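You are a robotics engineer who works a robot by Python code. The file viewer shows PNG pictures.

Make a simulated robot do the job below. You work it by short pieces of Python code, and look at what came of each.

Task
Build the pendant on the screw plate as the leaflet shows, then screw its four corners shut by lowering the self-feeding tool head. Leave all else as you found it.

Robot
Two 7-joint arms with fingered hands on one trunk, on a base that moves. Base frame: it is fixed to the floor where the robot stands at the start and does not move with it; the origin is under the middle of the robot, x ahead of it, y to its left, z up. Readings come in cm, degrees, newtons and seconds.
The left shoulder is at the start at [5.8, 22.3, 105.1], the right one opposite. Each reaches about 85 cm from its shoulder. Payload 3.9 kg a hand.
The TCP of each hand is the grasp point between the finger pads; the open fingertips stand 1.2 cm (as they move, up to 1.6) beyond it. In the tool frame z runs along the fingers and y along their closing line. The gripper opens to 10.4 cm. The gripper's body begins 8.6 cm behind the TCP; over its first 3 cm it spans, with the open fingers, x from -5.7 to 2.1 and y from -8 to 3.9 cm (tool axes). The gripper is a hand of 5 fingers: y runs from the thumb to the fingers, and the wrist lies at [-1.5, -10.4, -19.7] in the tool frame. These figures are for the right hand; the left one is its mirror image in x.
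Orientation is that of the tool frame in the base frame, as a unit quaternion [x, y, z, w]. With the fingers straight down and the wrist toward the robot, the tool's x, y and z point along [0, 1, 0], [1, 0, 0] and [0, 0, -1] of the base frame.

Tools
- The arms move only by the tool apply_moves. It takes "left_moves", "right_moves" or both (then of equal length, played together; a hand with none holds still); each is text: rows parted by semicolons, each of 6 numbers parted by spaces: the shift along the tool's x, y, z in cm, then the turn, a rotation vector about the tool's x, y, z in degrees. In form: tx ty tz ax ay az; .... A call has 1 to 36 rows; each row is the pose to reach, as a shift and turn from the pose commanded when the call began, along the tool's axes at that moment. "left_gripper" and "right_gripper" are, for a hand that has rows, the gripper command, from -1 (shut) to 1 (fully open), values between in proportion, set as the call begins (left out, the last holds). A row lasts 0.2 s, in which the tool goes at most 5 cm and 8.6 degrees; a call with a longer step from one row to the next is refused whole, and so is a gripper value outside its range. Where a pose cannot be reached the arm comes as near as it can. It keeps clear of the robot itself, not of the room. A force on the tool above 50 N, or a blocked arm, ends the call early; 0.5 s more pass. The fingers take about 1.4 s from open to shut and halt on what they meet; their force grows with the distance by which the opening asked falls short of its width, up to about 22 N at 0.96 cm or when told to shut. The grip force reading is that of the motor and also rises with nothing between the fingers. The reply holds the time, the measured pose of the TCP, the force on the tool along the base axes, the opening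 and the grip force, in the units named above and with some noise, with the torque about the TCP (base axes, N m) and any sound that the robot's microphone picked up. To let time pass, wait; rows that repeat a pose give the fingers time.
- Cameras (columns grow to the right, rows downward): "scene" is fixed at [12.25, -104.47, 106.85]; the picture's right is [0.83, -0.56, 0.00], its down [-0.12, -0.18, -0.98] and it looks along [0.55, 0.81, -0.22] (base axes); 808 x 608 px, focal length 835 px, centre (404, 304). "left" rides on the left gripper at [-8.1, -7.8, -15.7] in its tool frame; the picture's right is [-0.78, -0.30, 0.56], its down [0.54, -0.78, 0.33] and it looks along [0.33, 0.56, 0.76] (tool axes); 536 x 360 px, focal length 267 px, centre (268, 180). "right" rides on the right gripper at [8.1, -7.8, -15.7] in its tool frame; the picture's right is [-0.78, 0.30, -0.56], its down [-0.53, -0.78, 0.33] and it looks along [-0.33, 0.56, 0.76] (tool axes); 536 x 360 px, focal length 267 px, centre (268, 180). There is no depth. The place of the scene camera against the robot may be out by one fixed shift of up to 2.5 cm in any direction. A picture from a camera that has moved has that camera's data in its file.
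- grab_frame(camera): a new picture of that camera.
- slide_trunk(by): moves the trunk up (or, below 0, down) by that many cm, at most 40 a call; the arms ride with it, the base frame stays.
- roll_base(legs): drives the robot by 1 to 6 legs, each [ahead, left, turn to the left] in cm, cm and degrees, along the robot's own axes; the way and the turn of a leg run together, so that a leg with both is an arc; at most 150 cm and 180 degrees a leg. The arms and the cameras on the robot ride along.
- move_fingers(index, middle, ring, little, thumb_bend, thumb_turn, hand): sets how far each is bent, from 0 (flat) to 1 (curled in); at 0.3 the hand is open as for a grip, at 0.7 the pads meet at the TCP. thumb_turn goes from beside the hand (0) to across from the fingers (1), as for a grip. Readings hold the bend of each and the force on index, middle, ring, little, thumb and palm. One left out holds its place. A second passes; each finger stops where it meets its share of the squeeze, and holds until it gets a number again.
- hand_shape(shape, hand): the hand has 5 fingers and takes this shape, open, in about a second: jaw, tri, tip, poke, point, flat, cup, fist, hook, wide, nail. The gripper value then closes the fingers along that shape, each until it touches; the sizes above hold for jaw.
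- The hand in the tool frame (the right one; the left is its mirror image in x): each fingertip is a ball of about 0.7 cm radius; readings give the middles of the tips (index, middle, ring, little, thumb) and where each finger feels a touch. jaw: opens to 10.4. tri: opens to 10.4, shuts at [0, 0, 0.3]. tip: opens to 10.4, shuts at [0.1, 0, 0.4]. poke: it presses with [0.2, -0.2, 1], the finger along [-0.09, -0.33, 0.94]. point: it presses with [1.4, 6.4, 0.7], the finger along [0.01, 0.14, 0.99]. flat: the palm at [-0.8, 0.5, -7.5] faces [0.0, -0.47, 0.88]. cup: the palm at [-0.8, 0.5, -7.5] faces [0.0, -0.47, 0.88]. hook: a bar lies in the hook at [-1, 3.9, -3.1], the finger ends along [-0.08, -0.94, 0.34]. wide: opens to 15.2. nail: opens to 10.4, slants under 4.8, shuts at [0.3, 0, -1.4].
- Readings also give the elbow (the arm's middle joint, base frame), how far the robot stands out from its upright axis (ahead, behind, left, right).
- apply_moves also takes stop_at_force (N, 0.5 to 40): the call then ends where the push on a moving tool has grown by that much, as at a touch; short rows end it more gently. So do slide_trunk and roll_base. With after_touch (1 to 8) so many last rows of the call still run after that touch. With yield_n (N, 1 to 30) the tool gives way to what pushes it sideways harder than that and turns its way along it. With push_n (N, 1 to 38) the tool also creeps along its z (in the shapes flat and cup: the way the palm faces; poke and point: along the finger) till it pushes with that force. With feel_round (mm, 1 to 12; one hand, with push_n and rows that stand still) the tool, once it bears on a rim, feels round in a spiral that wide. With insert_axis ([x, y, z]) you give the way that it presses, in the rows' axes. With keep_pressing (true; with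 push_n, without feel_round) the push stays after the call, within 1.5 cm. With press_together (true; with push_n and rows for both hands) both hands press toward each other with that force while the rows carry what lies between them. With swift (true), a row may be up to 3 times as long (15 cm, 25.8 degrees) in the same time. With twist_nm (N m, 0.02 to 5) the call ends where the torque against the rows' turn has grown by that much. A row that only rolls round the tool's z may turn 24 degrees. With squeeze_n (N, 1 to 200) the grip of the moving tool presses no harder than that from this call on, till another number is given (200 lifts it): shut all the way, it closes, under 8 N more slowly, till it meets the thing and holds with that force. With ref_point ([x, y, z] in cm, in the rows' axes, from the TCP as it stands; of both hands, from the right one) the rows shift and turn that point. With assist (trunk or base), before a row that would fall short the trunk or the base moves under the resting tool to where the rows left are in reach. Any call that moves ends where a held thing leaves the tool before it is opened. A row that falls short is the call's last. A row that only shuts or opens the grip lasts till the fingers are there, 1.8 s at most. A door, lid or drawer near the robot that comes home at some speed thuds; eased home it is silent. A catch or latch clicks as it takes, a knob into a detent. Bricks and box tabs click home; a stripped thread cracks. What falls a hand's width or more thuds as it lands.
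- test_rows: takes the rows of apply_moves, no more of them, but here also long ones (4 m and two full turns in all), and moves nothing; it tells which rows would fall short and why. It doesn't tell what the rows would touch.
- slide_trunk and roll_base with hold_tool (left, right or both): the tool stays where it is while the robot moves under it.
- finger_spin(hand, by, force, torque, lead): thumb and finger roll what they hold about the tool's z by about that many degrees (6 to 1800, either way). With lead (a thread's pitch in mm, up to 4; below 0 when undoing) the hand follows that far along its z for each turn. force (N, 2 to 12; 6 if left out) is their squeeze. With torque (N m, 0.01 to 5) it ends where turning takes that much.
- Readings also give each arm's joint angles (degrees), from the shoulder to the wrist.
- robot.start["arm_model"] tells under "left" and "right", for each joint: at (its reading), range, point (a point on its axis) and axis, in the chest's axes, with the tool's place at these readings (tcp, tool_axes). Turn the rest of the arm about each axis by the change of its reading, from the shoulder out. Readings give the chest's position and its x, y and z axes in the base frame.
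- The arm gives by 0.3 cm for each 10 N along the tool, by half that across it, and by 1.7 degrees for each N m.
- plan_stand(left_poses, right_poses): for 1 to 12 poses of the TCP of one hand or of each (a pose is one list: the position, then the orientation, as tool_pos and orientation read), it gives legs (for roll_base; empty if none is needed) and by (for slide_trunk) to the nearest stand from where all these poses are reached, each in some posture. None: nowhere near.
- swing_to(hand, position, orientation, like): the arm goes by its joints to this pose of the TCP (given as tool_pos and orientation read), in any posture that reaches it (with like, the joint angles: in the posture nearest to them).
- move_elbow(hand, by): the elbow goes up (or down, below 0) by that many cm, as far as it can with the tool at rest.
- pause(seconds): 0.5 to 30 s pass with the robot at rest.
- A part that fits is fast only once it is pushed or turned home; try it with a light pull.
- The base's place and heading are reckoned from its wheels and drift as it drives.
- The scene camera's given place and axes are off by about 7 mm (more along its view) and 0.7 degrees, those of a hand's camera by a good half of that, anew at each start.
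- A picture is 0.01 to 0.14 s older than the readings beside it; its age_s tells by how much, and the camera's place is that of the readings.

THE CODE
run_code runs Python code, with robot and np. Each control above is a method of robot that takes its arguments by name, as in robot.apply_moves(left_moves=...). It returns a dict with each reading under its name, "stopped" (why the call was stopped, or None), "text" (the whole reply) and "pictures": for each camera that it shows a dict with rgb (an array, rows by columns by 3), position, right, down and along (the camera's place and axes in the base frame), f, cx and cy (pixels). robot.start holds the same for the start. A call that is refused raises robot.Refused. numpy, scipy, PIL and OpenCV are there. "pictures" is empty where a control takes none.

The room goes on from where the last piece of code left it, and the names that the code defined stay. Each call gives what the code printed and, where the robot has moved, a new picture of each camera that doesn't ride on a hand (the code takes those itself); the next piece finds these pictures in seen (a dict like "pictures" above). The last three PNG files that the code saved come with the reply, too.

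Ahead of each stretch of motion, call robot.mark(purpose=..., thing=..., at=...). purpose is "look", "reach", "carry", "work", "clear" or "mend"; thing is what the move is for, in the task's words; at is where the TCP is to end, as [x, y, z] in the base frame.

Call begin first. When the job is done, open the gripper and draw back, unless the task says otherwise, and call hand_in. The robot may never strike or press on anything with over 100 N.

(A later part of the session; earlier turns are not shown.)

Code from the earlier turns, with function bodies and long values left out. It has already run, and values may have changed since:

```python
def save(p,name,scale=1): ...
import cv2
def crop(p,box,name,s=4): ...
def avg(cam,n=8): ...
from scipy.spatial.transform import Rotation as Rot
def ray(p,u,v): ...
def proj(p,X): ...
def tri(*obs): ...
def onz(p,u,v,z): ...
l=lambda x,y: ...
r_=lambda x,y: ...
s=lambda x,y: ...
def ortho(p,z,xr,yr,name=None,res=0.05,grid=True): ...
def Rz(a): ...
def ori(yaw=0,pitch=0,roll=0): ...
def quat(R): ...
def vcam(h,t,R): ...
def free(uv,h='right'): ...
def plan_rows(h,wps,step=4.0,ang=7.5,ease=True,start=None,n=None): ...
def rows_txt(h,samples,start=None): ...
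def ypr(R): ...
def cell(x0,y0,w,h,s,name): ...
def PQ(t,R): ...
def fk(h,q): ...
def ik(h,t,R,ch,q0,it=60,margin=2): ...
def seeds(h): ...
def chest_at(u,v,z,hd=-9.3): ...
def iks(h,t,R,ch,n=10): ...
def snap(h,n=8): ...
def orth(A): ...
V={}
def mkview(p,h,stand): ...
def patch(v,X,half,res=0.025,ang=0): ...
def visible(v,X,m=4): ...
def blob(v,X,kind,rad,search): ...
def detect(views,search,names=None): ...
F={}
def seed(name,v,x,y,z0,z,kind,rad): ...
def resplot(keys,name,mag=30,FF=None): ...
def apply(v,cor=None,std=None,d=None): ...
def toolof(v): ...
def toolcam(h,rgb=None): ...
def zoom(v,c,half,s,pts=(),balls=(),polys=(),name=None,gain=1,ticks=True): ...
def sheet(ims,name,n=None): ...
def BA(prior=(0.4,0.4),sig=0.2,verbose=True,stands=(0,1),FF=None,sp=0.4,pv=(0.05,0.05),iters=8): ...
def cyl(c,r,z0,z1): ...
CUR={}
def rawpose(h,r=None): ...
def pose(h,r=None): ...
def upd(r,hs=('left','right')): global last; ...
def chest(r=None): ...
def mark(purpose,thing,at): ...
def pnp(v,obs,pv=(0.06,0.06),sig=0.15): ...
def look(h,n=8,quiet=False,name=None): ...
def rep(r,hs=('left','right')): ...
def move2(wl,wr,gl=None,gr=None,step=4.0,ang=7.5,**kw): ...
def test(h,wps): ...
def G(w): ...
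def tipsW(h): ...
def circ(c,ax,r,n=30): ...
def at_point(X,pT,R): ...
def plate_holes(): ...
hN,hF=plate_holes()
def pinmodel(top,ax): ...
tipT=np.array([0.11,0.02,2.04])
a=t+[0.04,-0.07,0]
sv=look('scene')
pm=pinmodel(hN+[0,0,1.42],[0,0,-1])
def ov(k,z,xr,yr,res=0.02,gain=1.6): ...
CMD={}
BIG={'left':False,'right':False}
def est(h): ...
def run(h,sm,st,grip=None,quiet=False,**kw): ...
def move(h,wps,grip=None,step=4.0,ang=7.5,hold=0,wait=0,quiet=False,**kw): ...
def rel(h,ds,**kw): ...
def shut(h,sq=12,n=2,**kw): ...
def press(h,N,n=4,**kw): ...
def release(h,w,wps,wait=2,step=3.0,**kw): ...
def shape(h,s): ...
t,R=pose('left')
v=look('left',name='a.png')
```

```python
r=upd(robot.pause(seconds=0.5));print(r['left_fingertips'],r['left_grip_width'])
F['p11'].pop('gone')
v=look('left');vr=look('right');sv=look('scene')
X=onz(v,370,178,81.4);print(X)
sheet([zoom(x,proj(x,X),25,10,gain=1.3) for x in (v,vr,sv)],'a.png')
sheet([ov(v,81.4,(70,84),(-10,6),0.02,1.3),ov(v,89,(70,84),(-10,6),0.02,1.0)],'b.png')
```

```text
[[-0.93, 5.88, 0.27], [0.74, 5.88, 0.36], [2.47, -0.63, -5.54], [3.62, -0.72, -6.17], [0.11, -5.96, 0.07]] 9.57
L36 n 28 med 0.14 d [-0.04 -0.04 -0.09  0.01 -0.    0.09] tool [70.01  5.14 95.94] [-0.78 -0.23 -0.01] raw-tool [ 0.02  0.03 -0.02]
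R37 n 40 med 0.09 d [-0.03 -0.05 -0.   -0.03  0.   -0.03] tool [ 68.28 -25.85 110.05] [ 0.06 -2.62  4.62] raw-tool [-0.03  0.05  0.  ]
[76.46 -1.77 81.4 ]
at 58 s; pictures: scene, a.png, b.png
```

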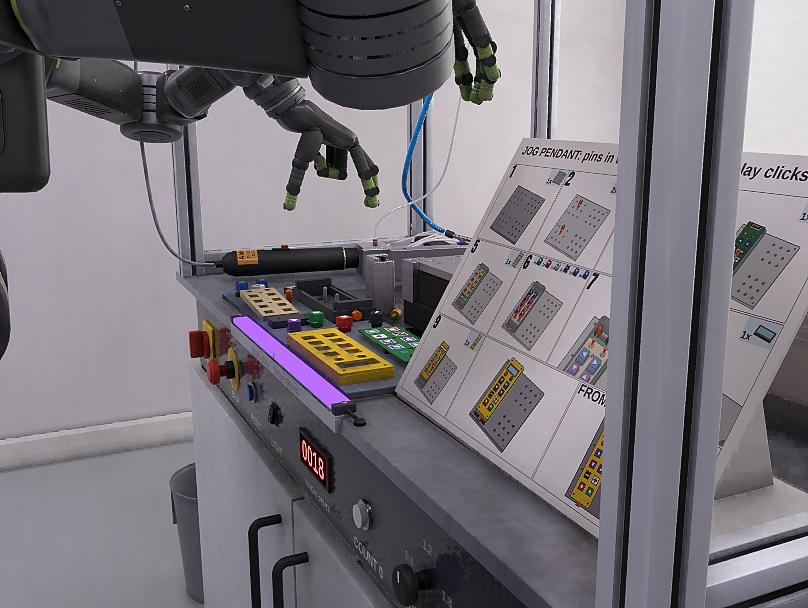

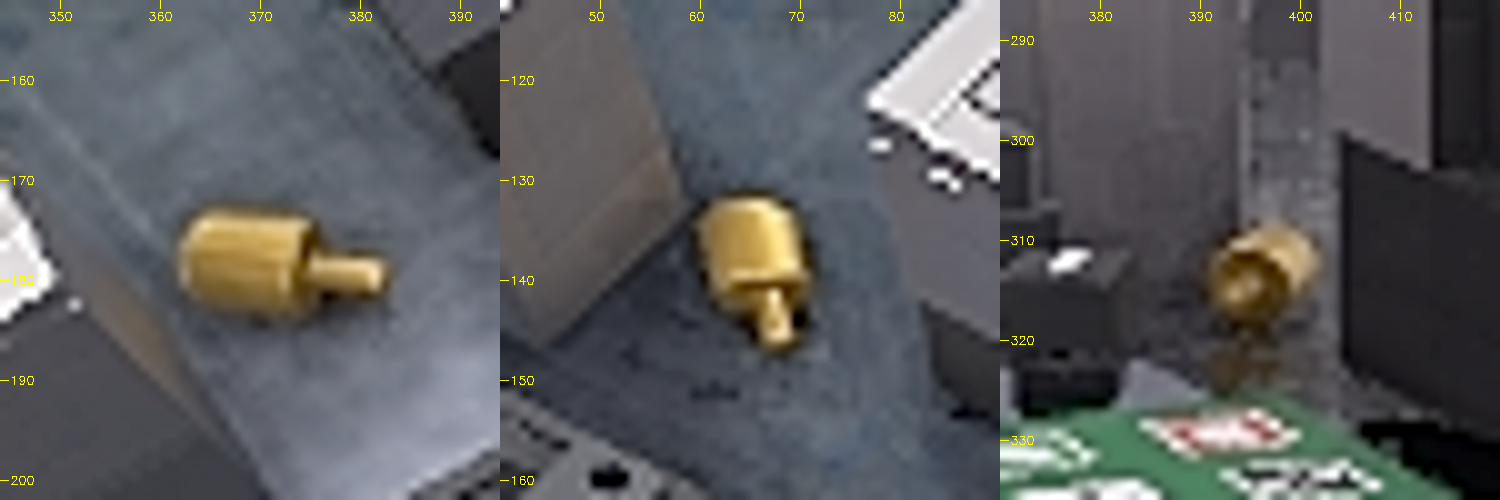

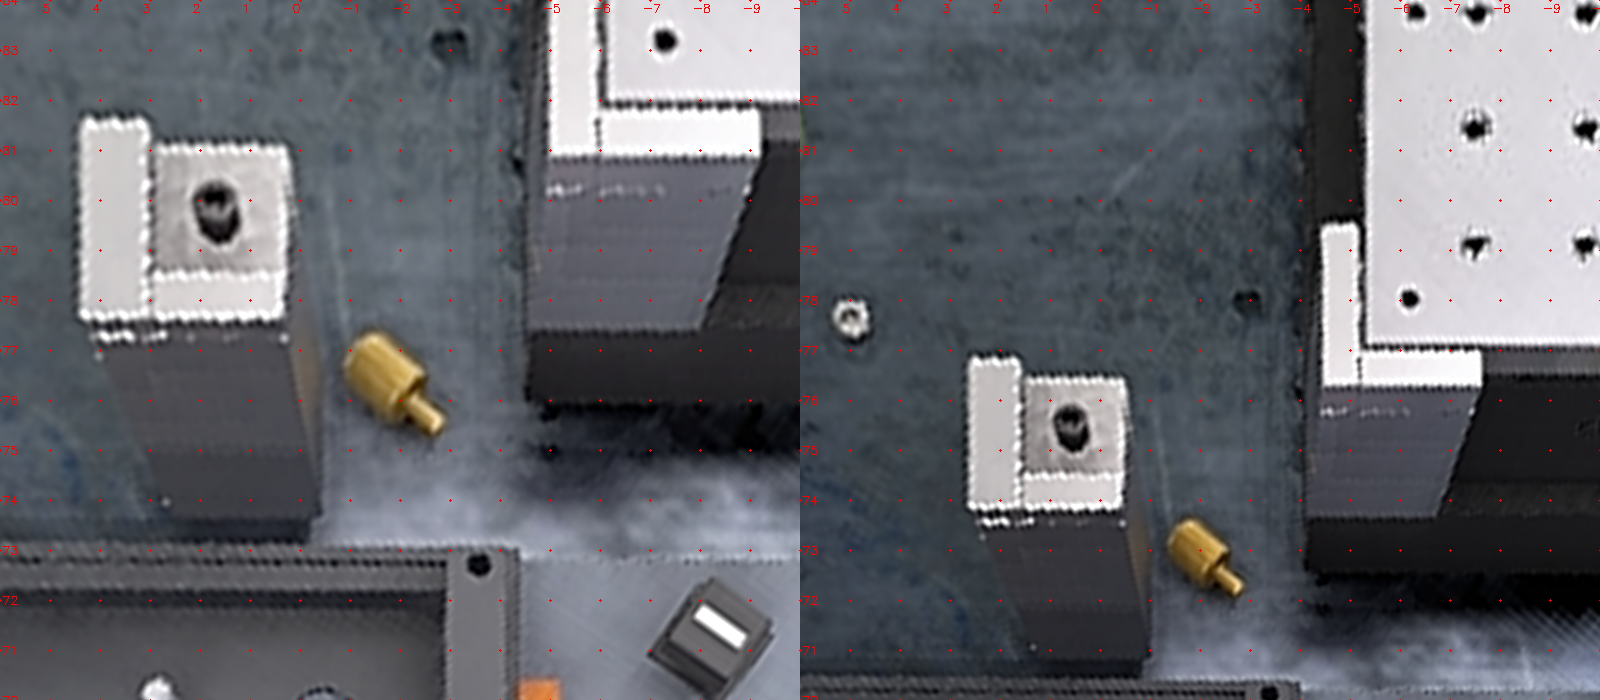

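```python
t,R=pose('left')
def toolgrid(x=0): 
    return [t+np.array([[x,y,z] for y in (-10,8)])@R.T for z in (0,-4,-8,-12)]+[t+np.array([[x,y,z] for z in (0,-12)])@R.T for y in (-8,-4,0,4,8)]
save(vr,'b.png',2)
zoom(sv,proj(sv,t+[0,0,7]),90,7,polys=toolgrid(),gain=1.8,name='a.png')
tc=toolcam('left',v['rgb']);zoom(tc,(255,265),95,6,gain=1.8,name='c.png',polys=[np.array([[0,-6,0],[0,-6,-4],[0,-6,-8]])],pts=[[0,-6,z] for z in (0,-2,-4,-6,-8)])
```

```text
at 58 s; pictures: b.png, a.png, c.png
```

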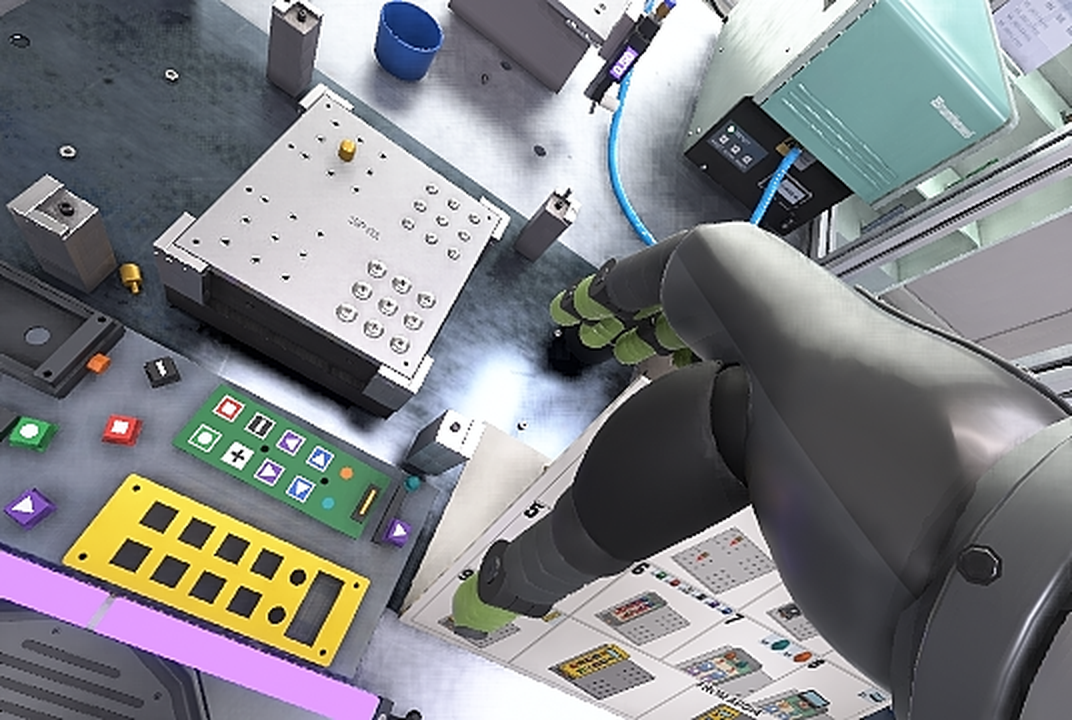

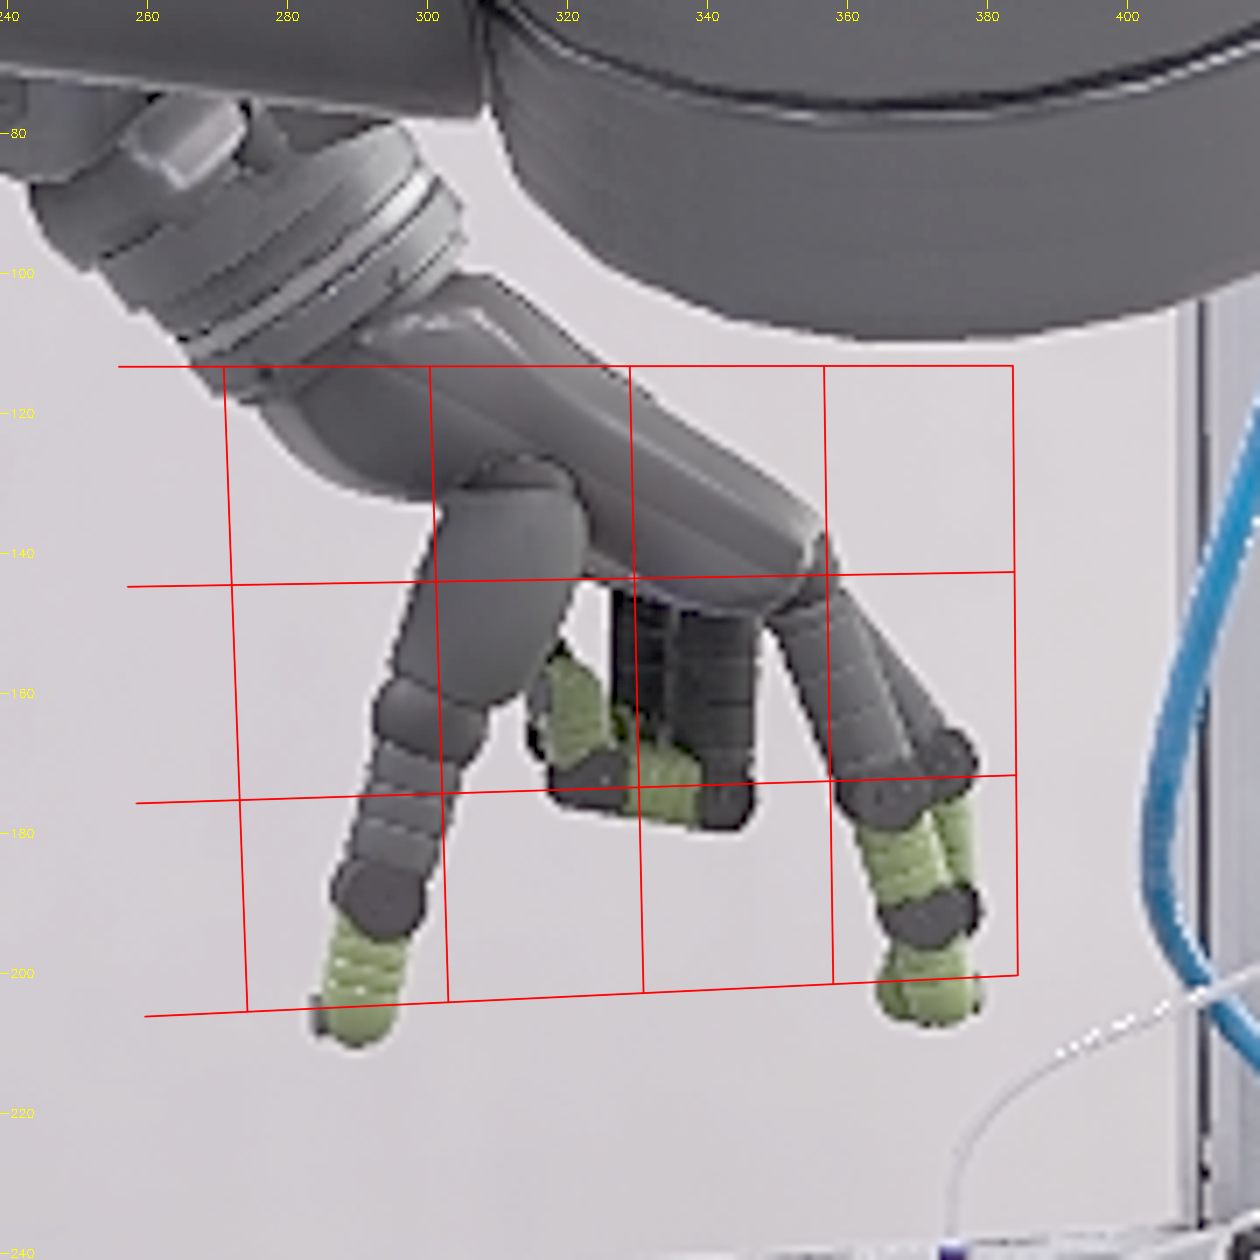

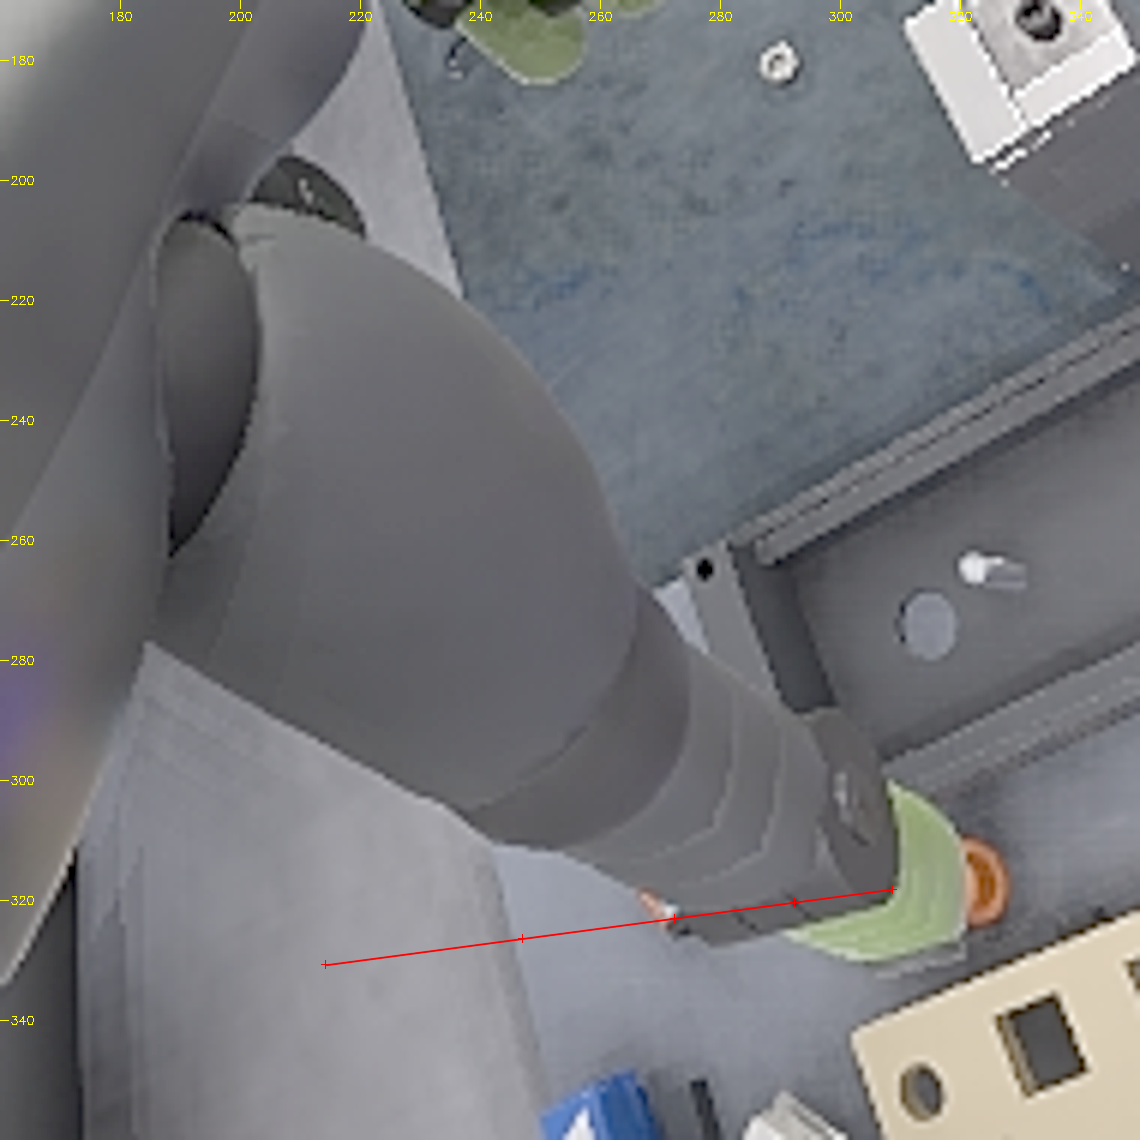

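```python
for n,a,b in (('bulb',(221,251),(311,142)),('mcp',(256,287),(300.5,164)),('dip',(291,306),(293,189.5))):
    X,e=tri((v,*a),(sv,*b));print(n,R.T@(X-t),e)
print('far post',tri((V['L35'],650/2.5,88/2.5),(V['L3'],824/2.5,326/2.5)),tri((V['L35'],611/2.5,122/2.5),(V['L3'],793/2.5,347/2.5)),tri((V['L35'],668/2.5,117/2.5),(V['L3'],842/2.5,352/2.5)))
print('near post',tri((v,846/2.5,401/2.5),(vr,94/2,199/2)),tri((v,778/2.5,432/2.5),(vr,49/2,176/2)),tri((v,806/2.5,489/2.5),(vr,9/2,208/2)),tri((v,875/2.5,447/2.5),(vr,62/2,229/2)))
print('bracket',tri((v,934/2.5,341/2.5),(vr,154/2,244/2)))
ptip,e=tri((v,382.3,179.5),(vr,68,145.6),(sv,394,314.7));print(ptip,e)
psh,e=tri((v,374.3,178.6),(vr,66.3,140.6),(sv,394.8,314.3));print(psh,e)
TH=np.array([0.1,-5.96,0.1])
test('left',[(at_point([74.2,-2.2,92],TH,ori(0,24,0)),ori(0,24,0)),(at_point([74.2,-2.2,81.8],TH,ori(0,24,0)),ori(0,24,0)),(at_point([82,-1.5,81.8],TH,ori(0,34,0)),ori(0,34,0))])
```

```text
bulb [-1.33 -3.24 -8.26] [3.9, 1.2]
mcp [-0.59 -4.44 -5.41] [1.3, 0.4]
dip [-0.21 -5.36 -2.05] [0.9, 0.4]
far post (array([104.27,  -0.37,  88.28]), [0.4, 0.3]) (array([104.14,   2.62,  88.52]), [1.0, 0.8]) (array([101.98,  -0.33,  87.35]), [0.0, 0.0])
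near post (array([76.65, -0.39, 89.07]), [3.3, 2.6]) (array([76.94,  2.5 , 88.9 ]), [0.3, 0.3]) (array([74.02,  2.59, 88.73]), [1.2, 0.9]) (array([74.02, -0.47, 89.19]), [1.7, 1.3])
bracket (array([76.35, -4.41, 89.  ]), [0.1, 0.1])
[75.65 -2.79 81.2 ] [0.6, 0.4, 0.7]
[76.22 -2.09 81.09] [0.4, 0.3, 0.3]
TEST every row is in reach
at 60 s; pictures: scene
```

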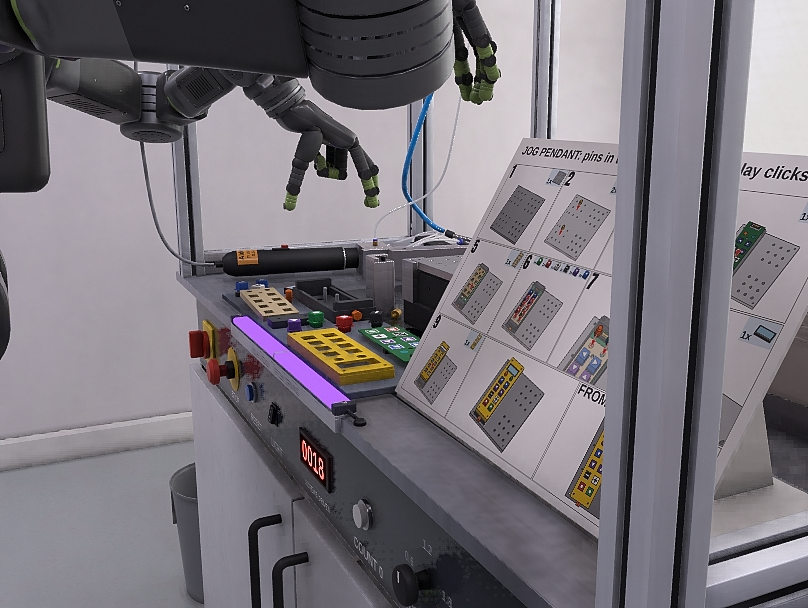

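```python
BOX=dict(post=([73.9,-0.5,80],[76.9,2.6,89.1]),stand=([76.2,-23.8,80],[96.7,-4.4,89.2]),shell=([66.55,-4.3,80],[72.65,13.3,84.0]),post2=([101.5,-0.4,80],[104.3,2.7,88.6]),bench=([55,-60,70],[130,40,80.55]))
def clear(caps,t,R,boxes=None):
    out={}
    for n,(lo,hi) in (boxes or BOX).items():
        m=1e9
        for a,b,ra,rb in caps:
            s=np.linspace(0,1,12)[:,None];Pp=(np.array(a)*(1-s)+np.array(b)*s)@R.T+t
            d=np.linalg.norm(np.maximum(np.maximum(np.array(lo)-Pp,Pp-np.array(hi)),0),axis=1)-(ra*(1-s[:,0])+rb*s[:,0]);m=min(m,d.min())
        out[n]=round(float(m),2)
    return out
thumb=[([0.1,-5.96,0.1],[-0.59,-4.44,-5.41],.8,1.05),([-0.8,-3.7,-6.8],[-1.2,-2.9,-9.3],1.45,1.4),([0,-5,-11],[4,-5,-11],1.6,1.6),([1.5,-5.5,-13.5],[1.5,-7,-15.5],3.6,3.6),([-1.4,3,-8.3],[4.3,2,-8.3],1.1,1.1)]
flat=[([x,3,-8.3],[x,10.5,-2],.9,.75) for x in (-1.4,0.6,2.6,4.6)]
path=[([74.0,-1.85,81.6],(0,24,-3)),([76,-1.85,81.55],(0,27,-3)),([78,-1.85,81.55],(0,30,-4)),([80,-1.5,81.55],(0,30,-2)),([83,-1.0,81.55],(0,30,0))]
for p,o in path: print(p,clear(thumb+flat,at_point(p,TH,ori(*o)),ori(*o)))
```

```text
[74.0, -1.85, 81.6] {'post': 0.55, 'stand': 0.84, 'shell': 0.06, 'post2': 12.54, 'bench': 0.25}
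[76, -1.85, 81.55] {'post': 0.44, 'stand': 0.97, 'shell': 1.85, 'post2': 11.11, 'bench': 0.2}
[78, -1.85, 81.55] {'post': 0.32, 'stand': 0.65, 'shell': 3.6, 'post2': 9.75, 'bench': 0.2}
[80, -1.5, 81.55] {'post': 0.82, 'stand': 0.73, 'shell': 5.5, 'post2': 7.96, 'bench': 0.2}
[83, -1.0, 81.55] {'post': 0.86, 'stand': 0.95, 'shell': 6.74, 'post2': 5.34, 'bench': 0.2}
at 60 s; pictures: none, as the robot has not moved
```

```python
R1_=ori(0,24,-3)
mark('mend','second pin',at_point([74.5,-1.8,81.6],TH,R1_))
r=upd(robot.move_fingers(hand='left',index=0,middle=0,ring=0,little=0),('left',));print(r['left_fingertips'])
TH=np.array(r['left_fingertips'][4])
r=move('left',[(at_point([73.5,-1.8,93],TH,R1_),R1_),(at_point([74.5,-1.85,85.5],TH,R1_),R1_)],step=3,hold=2,stop_at_force=5);print(r['left_fingertips'])
v=look('left',name='a.png');sv=look('scene');vr=look('right');tw=tipsW('left');print(tw)
sheet([zoom(sv,proj(sv,[75,-2,86]),60,6,gain=1.5,balls=[(tw[4],.8)]),zoom(vr,proj(vr,[75,-2,86]),60,6,gain=1.5,balls=[(tw[4],.8)])],'b.png')
```

```text
[[-1.02, 7.59, -0.59], [1.13, 8.59, -0.65], [2.74, -0.42, -4.32], [3.79, -0.7, -5.01], [0.11, -5.96, 0.07]]
left t=69.5 [79.74 -1.96 87.8 ] ypr [-0.23 23.93 -2.91] F [-0.03  0.2  -0.7 ] T [ 0.04 -0.    0.  ] w 14.31 g 0.0 ff [0.1, 0.1, 0.0, 0.0, 0.0, 0.1] q [58.7, 30.8, -80.6, 108.4, 0.9, -74.6, 83.4] elb [ 52.63  29.61 102.04]
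  >> left_mean force [0.1, 0.4, 0.34]
[[-1.23, 9.58, -2.4], [1.11, 10.54, -1.9], [3.27, 8.94, -1.65], [5.14, 6.73, -3.0], [0.11, -5.96, 0.07]]
L39 n 19 med 0.12 d [ 0.05 -0.08  0.    0.03  0.02  0.05] tool [79.8  -2.04 87.78] [-0.16 23.98 -3.03] raw-tool [-0.06  0.09  0.02]
R41 n 37 med 0.09 d [-0.03 -0.02  0.01 -0.04  0.03 -0.05] tool [ 68.27 -25.86 110.06] [ 0.07 -2.61  4.6 ] raw-tool [-0.04  0.02 -0.02]
[[87.55 -3.17 93.92]
 [88.69 -0.86 93.74]
 [87.38  1.29 92.76]
 [84.86  3.23 93.  ]
 [74.39 -1.92 85.29]]
at 69 s; pictures: scene, a.png, b.png
```

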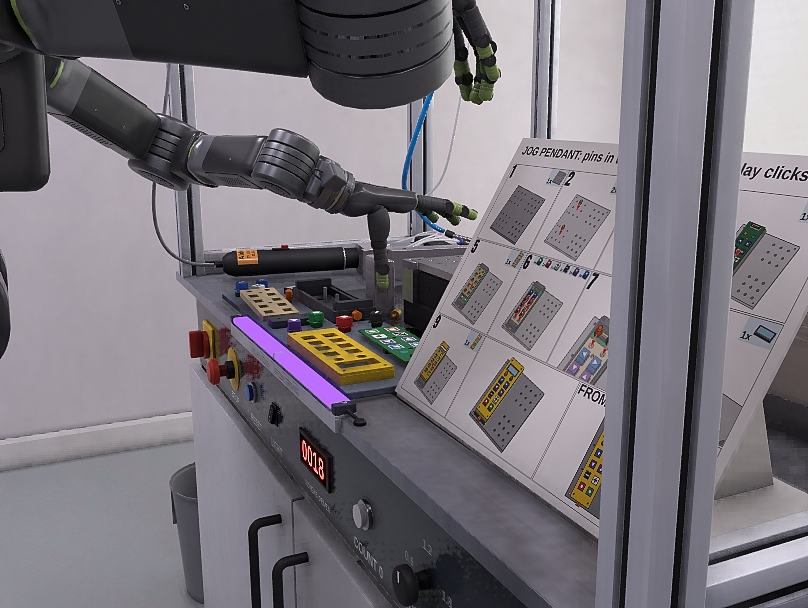

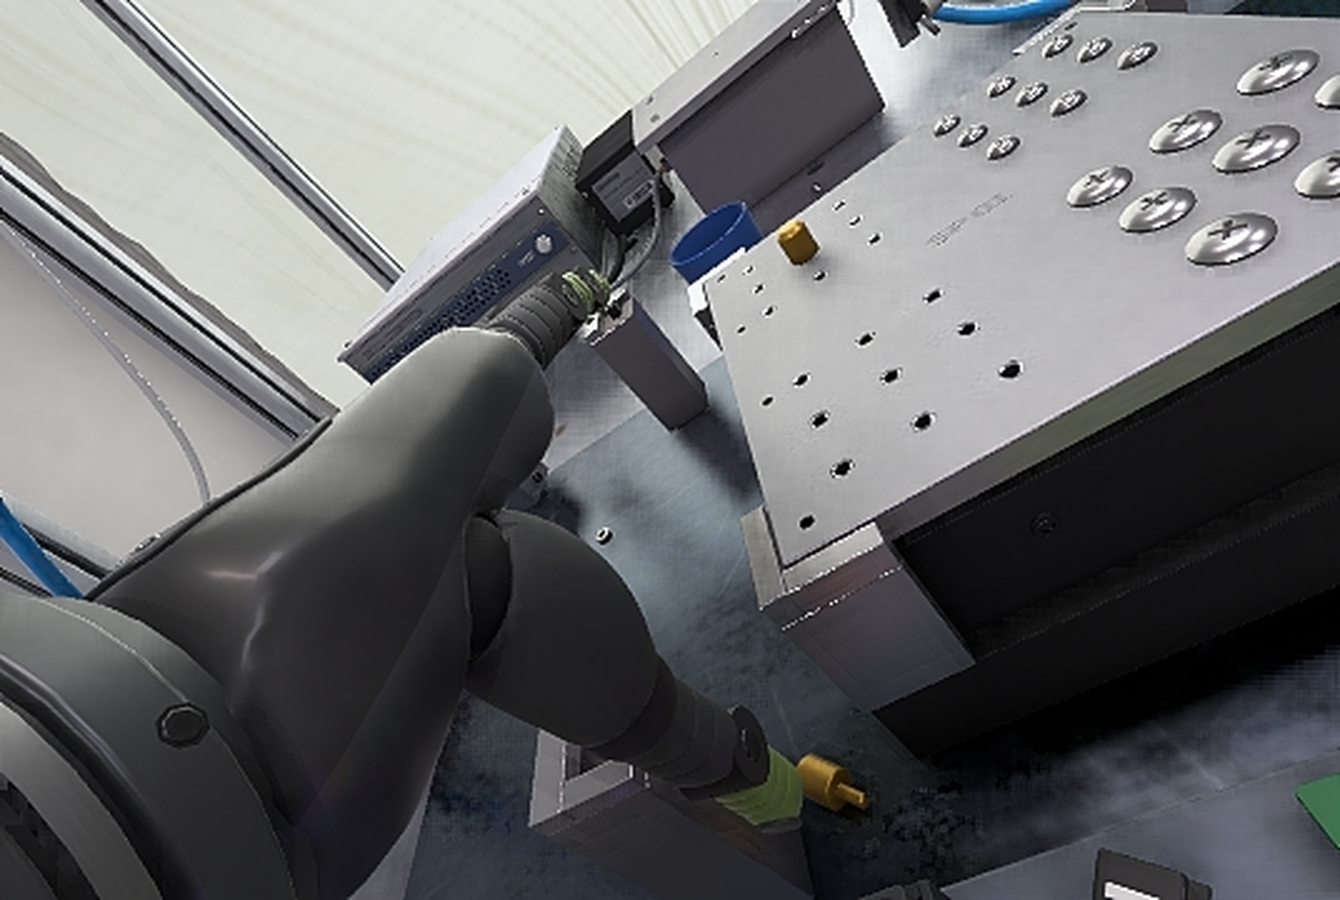

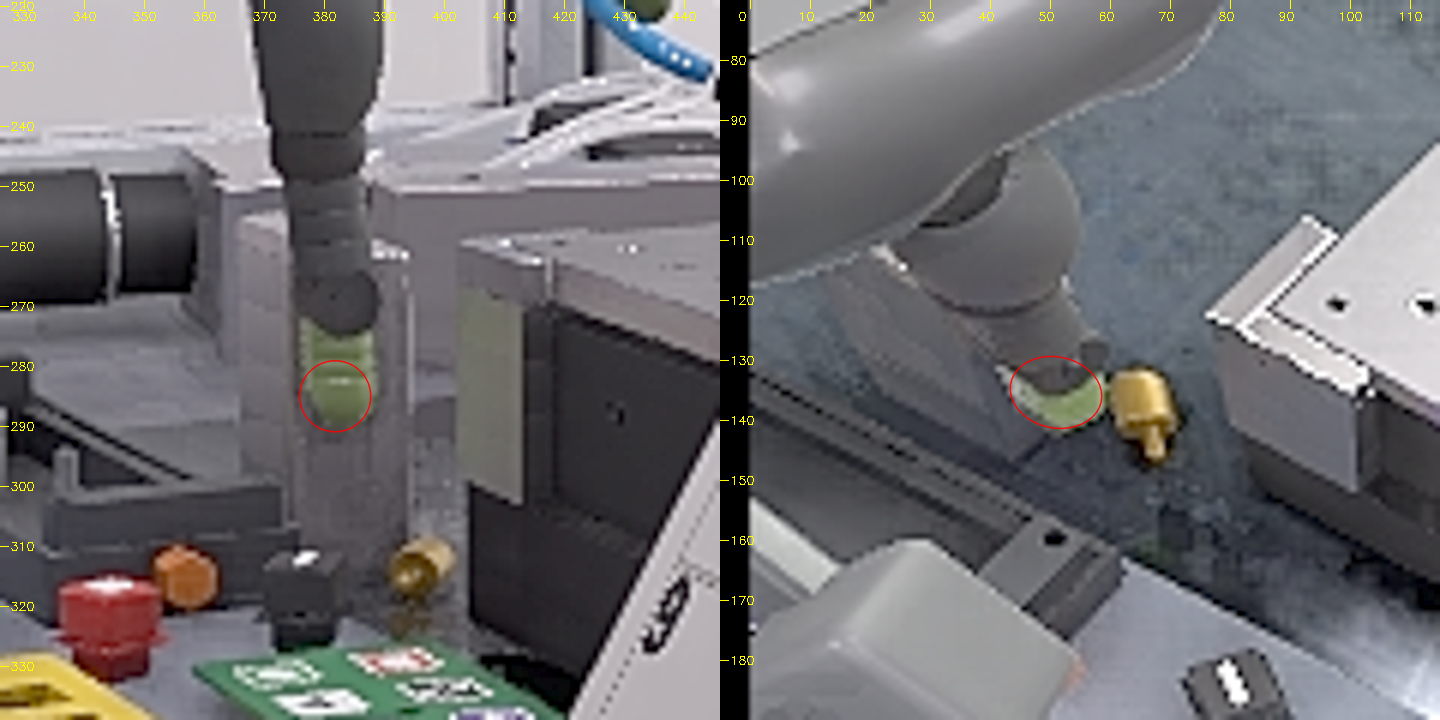

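```python
def thumb_wps(path): return [(at_point(p,TH,ori(*o)),ori(*o)) for p,o in path]
r=move('left',thumb_wps([([74.55,-1.85,81.65],(0,24,-3))]),step=1.0,stop_at_force=3)
if not r['stopped']:
    v=look('left')
    r=move('left',thumb_wps([([76,-1.85,81.55],(0,27,-3)),([78.2,-1.85,81.55],(0,30,-3.5))]),step=0.35,stop_at_force=3)
v=look('left',name='a.png');sv=look('scene');vr=look('right');tw=tipsW('left');print(tw[4])
sheet([zoom(sv,proj(sv,[78,-2,84]),40,9,gain=1.5),zoom(vr,proj(vr,[78,-2,82]),40,9,gain=1.5)],'b.png')
```

```text
left t=71.4 [79.75 -1.86 84.2 ] ypr [-0.17 23.9  -2.75] F [-0.58 -0.19 -0.3 ] T [0.01 0.   0.  ] w 14.31 g 0.0 ff [0.0, 0.0, 0.0, 0.0, 0.1, 0.1] q [56.0, 30.2, -82.6, 104.6, -3.2, -71.1, 86.1] elb [ 51.76  29.09 100.98]
L42 n 20 med 0.11 d [-0.01  0.01 -0.   -0.02 -0.05  0.02] tool [79.9  -1.95 84.2 ] [-0.24 23.99 -2.95] raw-tool [-0.15  0.08 -0.  ]
left t=74.0 [83.41 -1.77 84.71] ypr [ 0.11 29.79 -3.38] F [ 0.16 -0.38 -0.2 ] T [-0.01  0.04  0.01] w 14.31 g 0.0 ff [0.0, 0.0, 0.0, 0.0, 0.2, 0.0] q [56.5, 28.9, -83.0, 98.7, -9.6, -66.0, 89.3] elb [ 52.23  28.4  101.07]
L43 n 18 med 0.19 d [-0.01 -0.04  0.08  0.03 -0.02 -0.02] tool [83.42 -1.8  84.75] [-0.06 29.89 -3.29] raw-tool [-0.01  0.03 -0.04]
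R45 n 38 med 0.09 d [-0.03 -0.02  0.   -0.05  0.04 -0.04] tool [ 68.26 -25.86 110.06] [ 0.06 -2.6   4.6 ] raw-tool [-0.04  0.02 -0.02]
[78.29 -1.69 81.71]
at 74 s; pictures: scene, a.png, b.png
```

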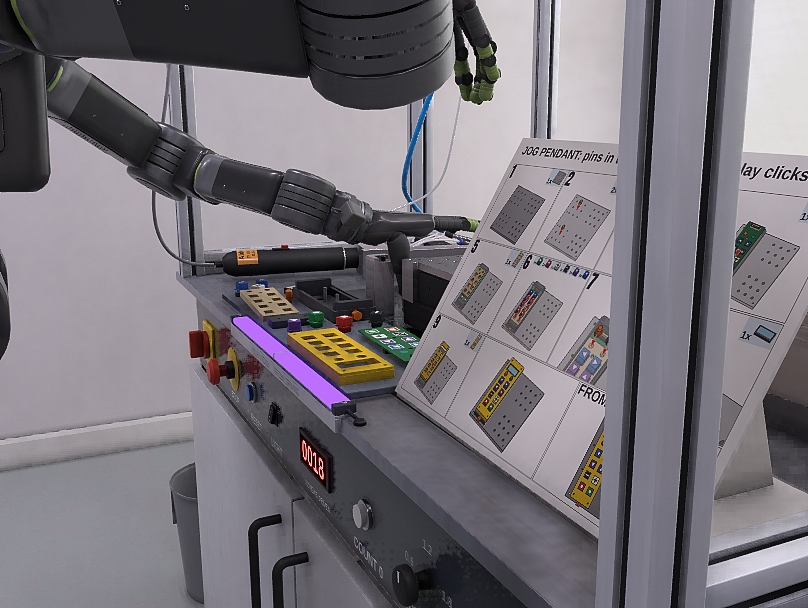

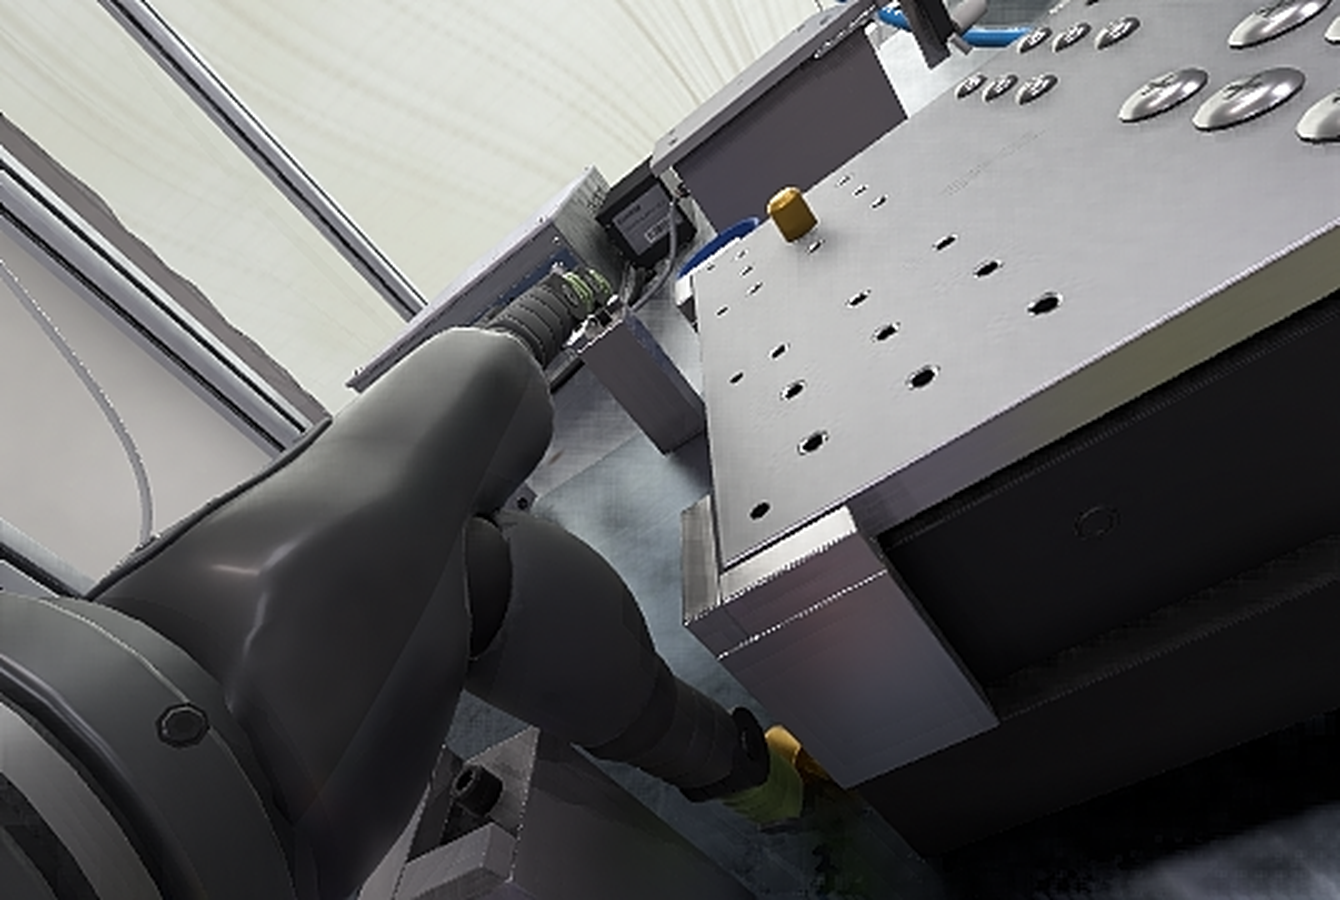

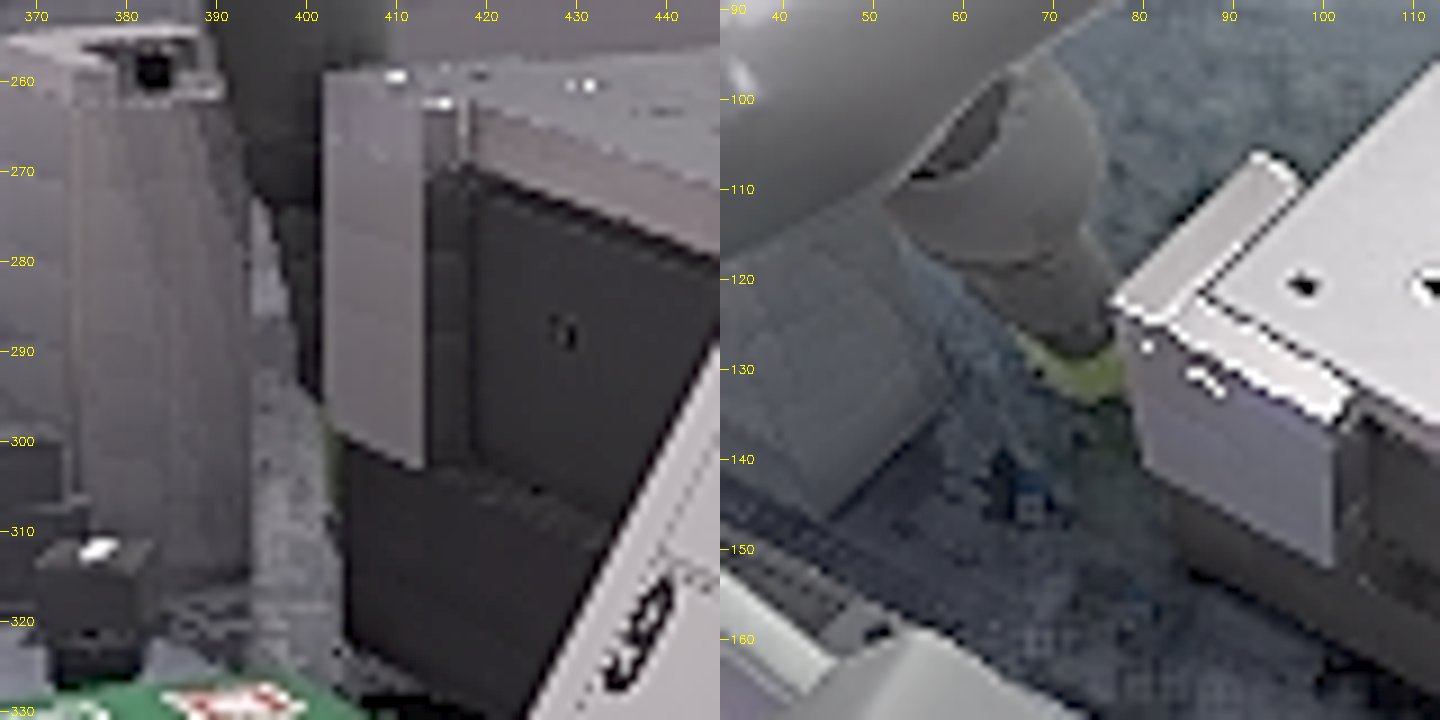

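```python
sheet([zoom(v,(318,305),25,14,gain=1.6,balls=[(tw[4],.8)]),ov(v,81.2,(76,83),(-5,2),0.01,1.6)[:700,:700]],'a.png')
```

```text
at 74 s; pictures: a.png
```

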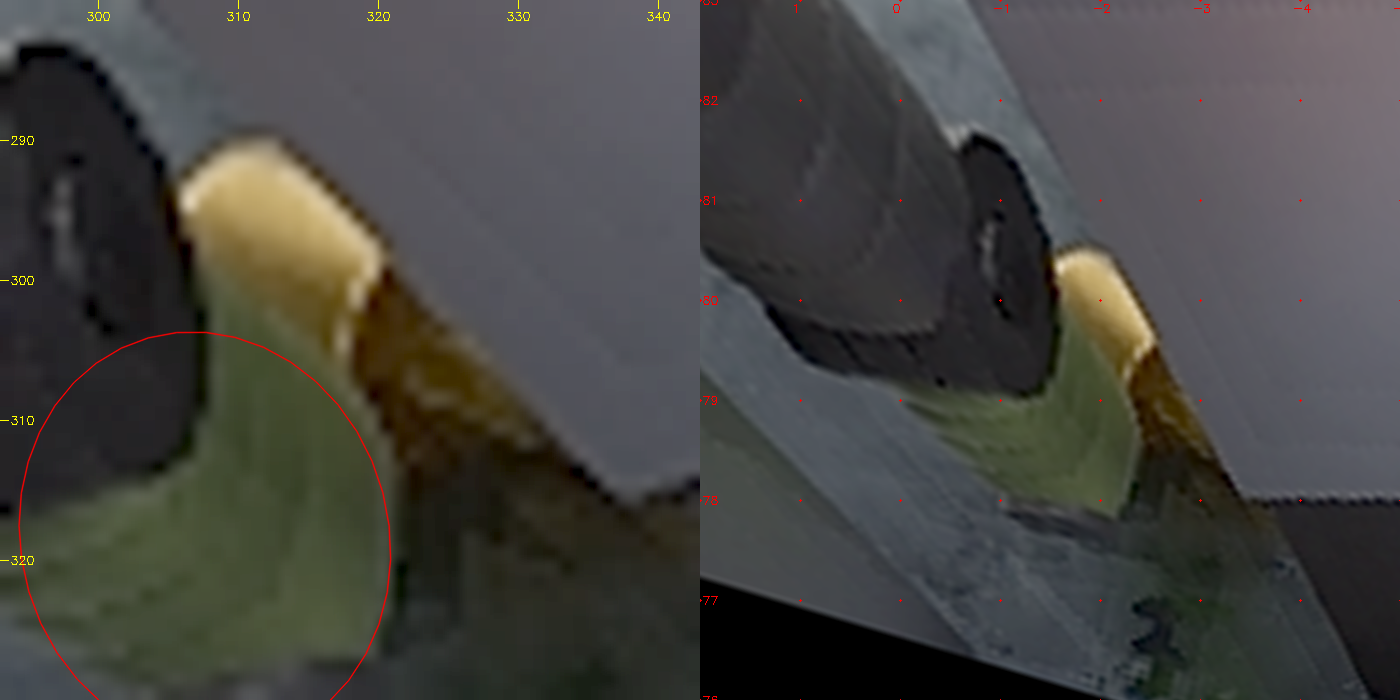

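```python
flat=[([-1.3,3,-8.3],[-1.23,9.58,-2.4],.9,.75),([.6,3,-8.3],[1.11,10.54,-1.9],.9,.75),([2.5,2.7,-8.3],[3.27,8.94,-1.65],.9,.75),([4.2,2,-8.3],[5.14,6.73,-3],.9,.75),([-8.1,-7.8,-15.7],[-6,-8,-17],2.8,2.8)]
BOX['pin1']=([90.7,-10.4,80],[92,-9,90.6])
def vis_ok(c,X):
    s=np.linspace(0.03,1,60)[:,None];Pp=np.array(X)*(1-s)+c*s
    return not any((((Pp>lo)&(Pp<hi)).all(1)).any() for lo,hi in (BOX['stand'],BOX['post']))
for p in ([77.2,-1.9,81.55],[77.2,-2.75,81.5],[78.1,-2.75,81.5],[80,-2.1,81.5],[83,-1.9,81.5]):
    res=[]
    for y in (0,-8,-16,-24):
        for pi in (20,24,28,32,36):
            for ro in (0,-3,-6,-9,-12,-16):
                R=ori(y,pi,ro);tt=at_point(p,TH,R);c=clear(thumb+flat,tt,R);c.pop('bench')
                res.append((min(c.values()),vis_ok(vcam('left',tt,R)['position'],np.array(p)+[1.4,-0.3,0]),y,pi,ro))
    res.sort(reverse=True);print(p,res[:3],[x for x in res if x[1]][:3])
```

```text
[77.2, -1.9, 81.55] [(0.57, True, -8, 32, 0), (0.55, True, 0, 36, 0), (0.54, True, -8, 36, 0)] [(0.57, True, -8, 32, 0), (0.55, True, 0, 36, 0), (0.54, True, -8, 36, 0)]
[77.2, -2.75, 81.5] [(0.62, True, 0, 36, -9), (0.54, True, -24, 32, -3), (0.53, True, 0, 32, -9)] [(0.62, True, 0, 36, -9), (0.54, True, -24, 32, -3), (0.53, True, 0, 32, -9)]
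[78.1, -2.75, 81.5] [(0.45, True, -8, 28, -9), (0.41, True, -24, 32, -3), (0.38, False, 0, 28, -9)] [(0.45, True, -8, 28, -9), (0.41, True, -24, 32, -3), (0.37, True, -16, 32, -6)]
[80, -2.1, 81.5] [(0.76, False, 0, 20, -12), (0.73, True, -16, 28, -6), (0.73, False, 0, 24, -9)] [(0.73, True, -16, 28, -6), (0.69, True, 0, 20, -16), (0.65, True, -16, 28, -3)]
[83, -1.9, 81.5] [(1.15, True, 0, 20, -16), (1.13, False, 0, 24, -9), (1.02, False, 0, 24, -12)] [(1.15, True, 0, 20, -16), (0.96, True, 0, 20, -12), (0.93, True, -16, 28, -6)]
at 74 s; pictures: none, as the robot has not moved
```

```python
path=[([77.2,-1.85,81.55],(-3,31,-3)),([77.1,-2.75,81.45],(-8,30,-8)),([78.1,-2.75,81.45],(-8,28.5,-9))]
for p,o in path: print(clear(thumb+flat,at_point(p,TH,ori(*o)),ori(*o)))
r=move('left',thumb_wps(path),step=0.35,ang=2,stop_at_force=3)
v=look('left');tw=tipsW('left');print(tw[4])
sheet([zoom(v,(318,305),35,10,gain=1.6,balls=[(tw[4],.8)]),ov(v,81.2,(76,83),(-5,2),0.01,1.6)[:700,:700]],'a.png')
```

```text
{'post': 0.36, 'stand': 0.73, 'shell': 2.76, 'post2': 10.82, 'bench': 0.17, 'pin1': 4.9}
{'post': 0.37, 'stand': 0.55, 'shell': 2.72, 'post2': 10.92, 'bench': 0.08, 'pin1': 3.33}
{'post': 0.37, 'stand': 0.56, 'shell': 3.79, 'post2': 9.66, 'bench': 0.08, 'pin1': 2.92}
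left t=77.0 [83.12 -3.49 84.29] ypr [-8.03 28.39 -8.82] F [-0.31 -0.56 -0.1 ] T [ 0.01 -0.01  0.  ] w 14.31 g 0.0 ff [0.0, 0.0, 0.0, 0.0, 0.0, 0.0] q [57.1, 32.2, -83.1, 97.8, -6.1, -50.4, 88.5] elb [ 51.75  30.22 101.72]
L46 n 19 med 0.16 d [ 0.13  0.01 -0.01  0.04  0.04  0.06] tool [83.25 -3.63 84.29] [-8.06 28.42 -8.97] raw-tool [-0.13  0.15 -0.  ]
[78.11 -2.81 81.38]
at 77 s; pictures: scene, a.png
```

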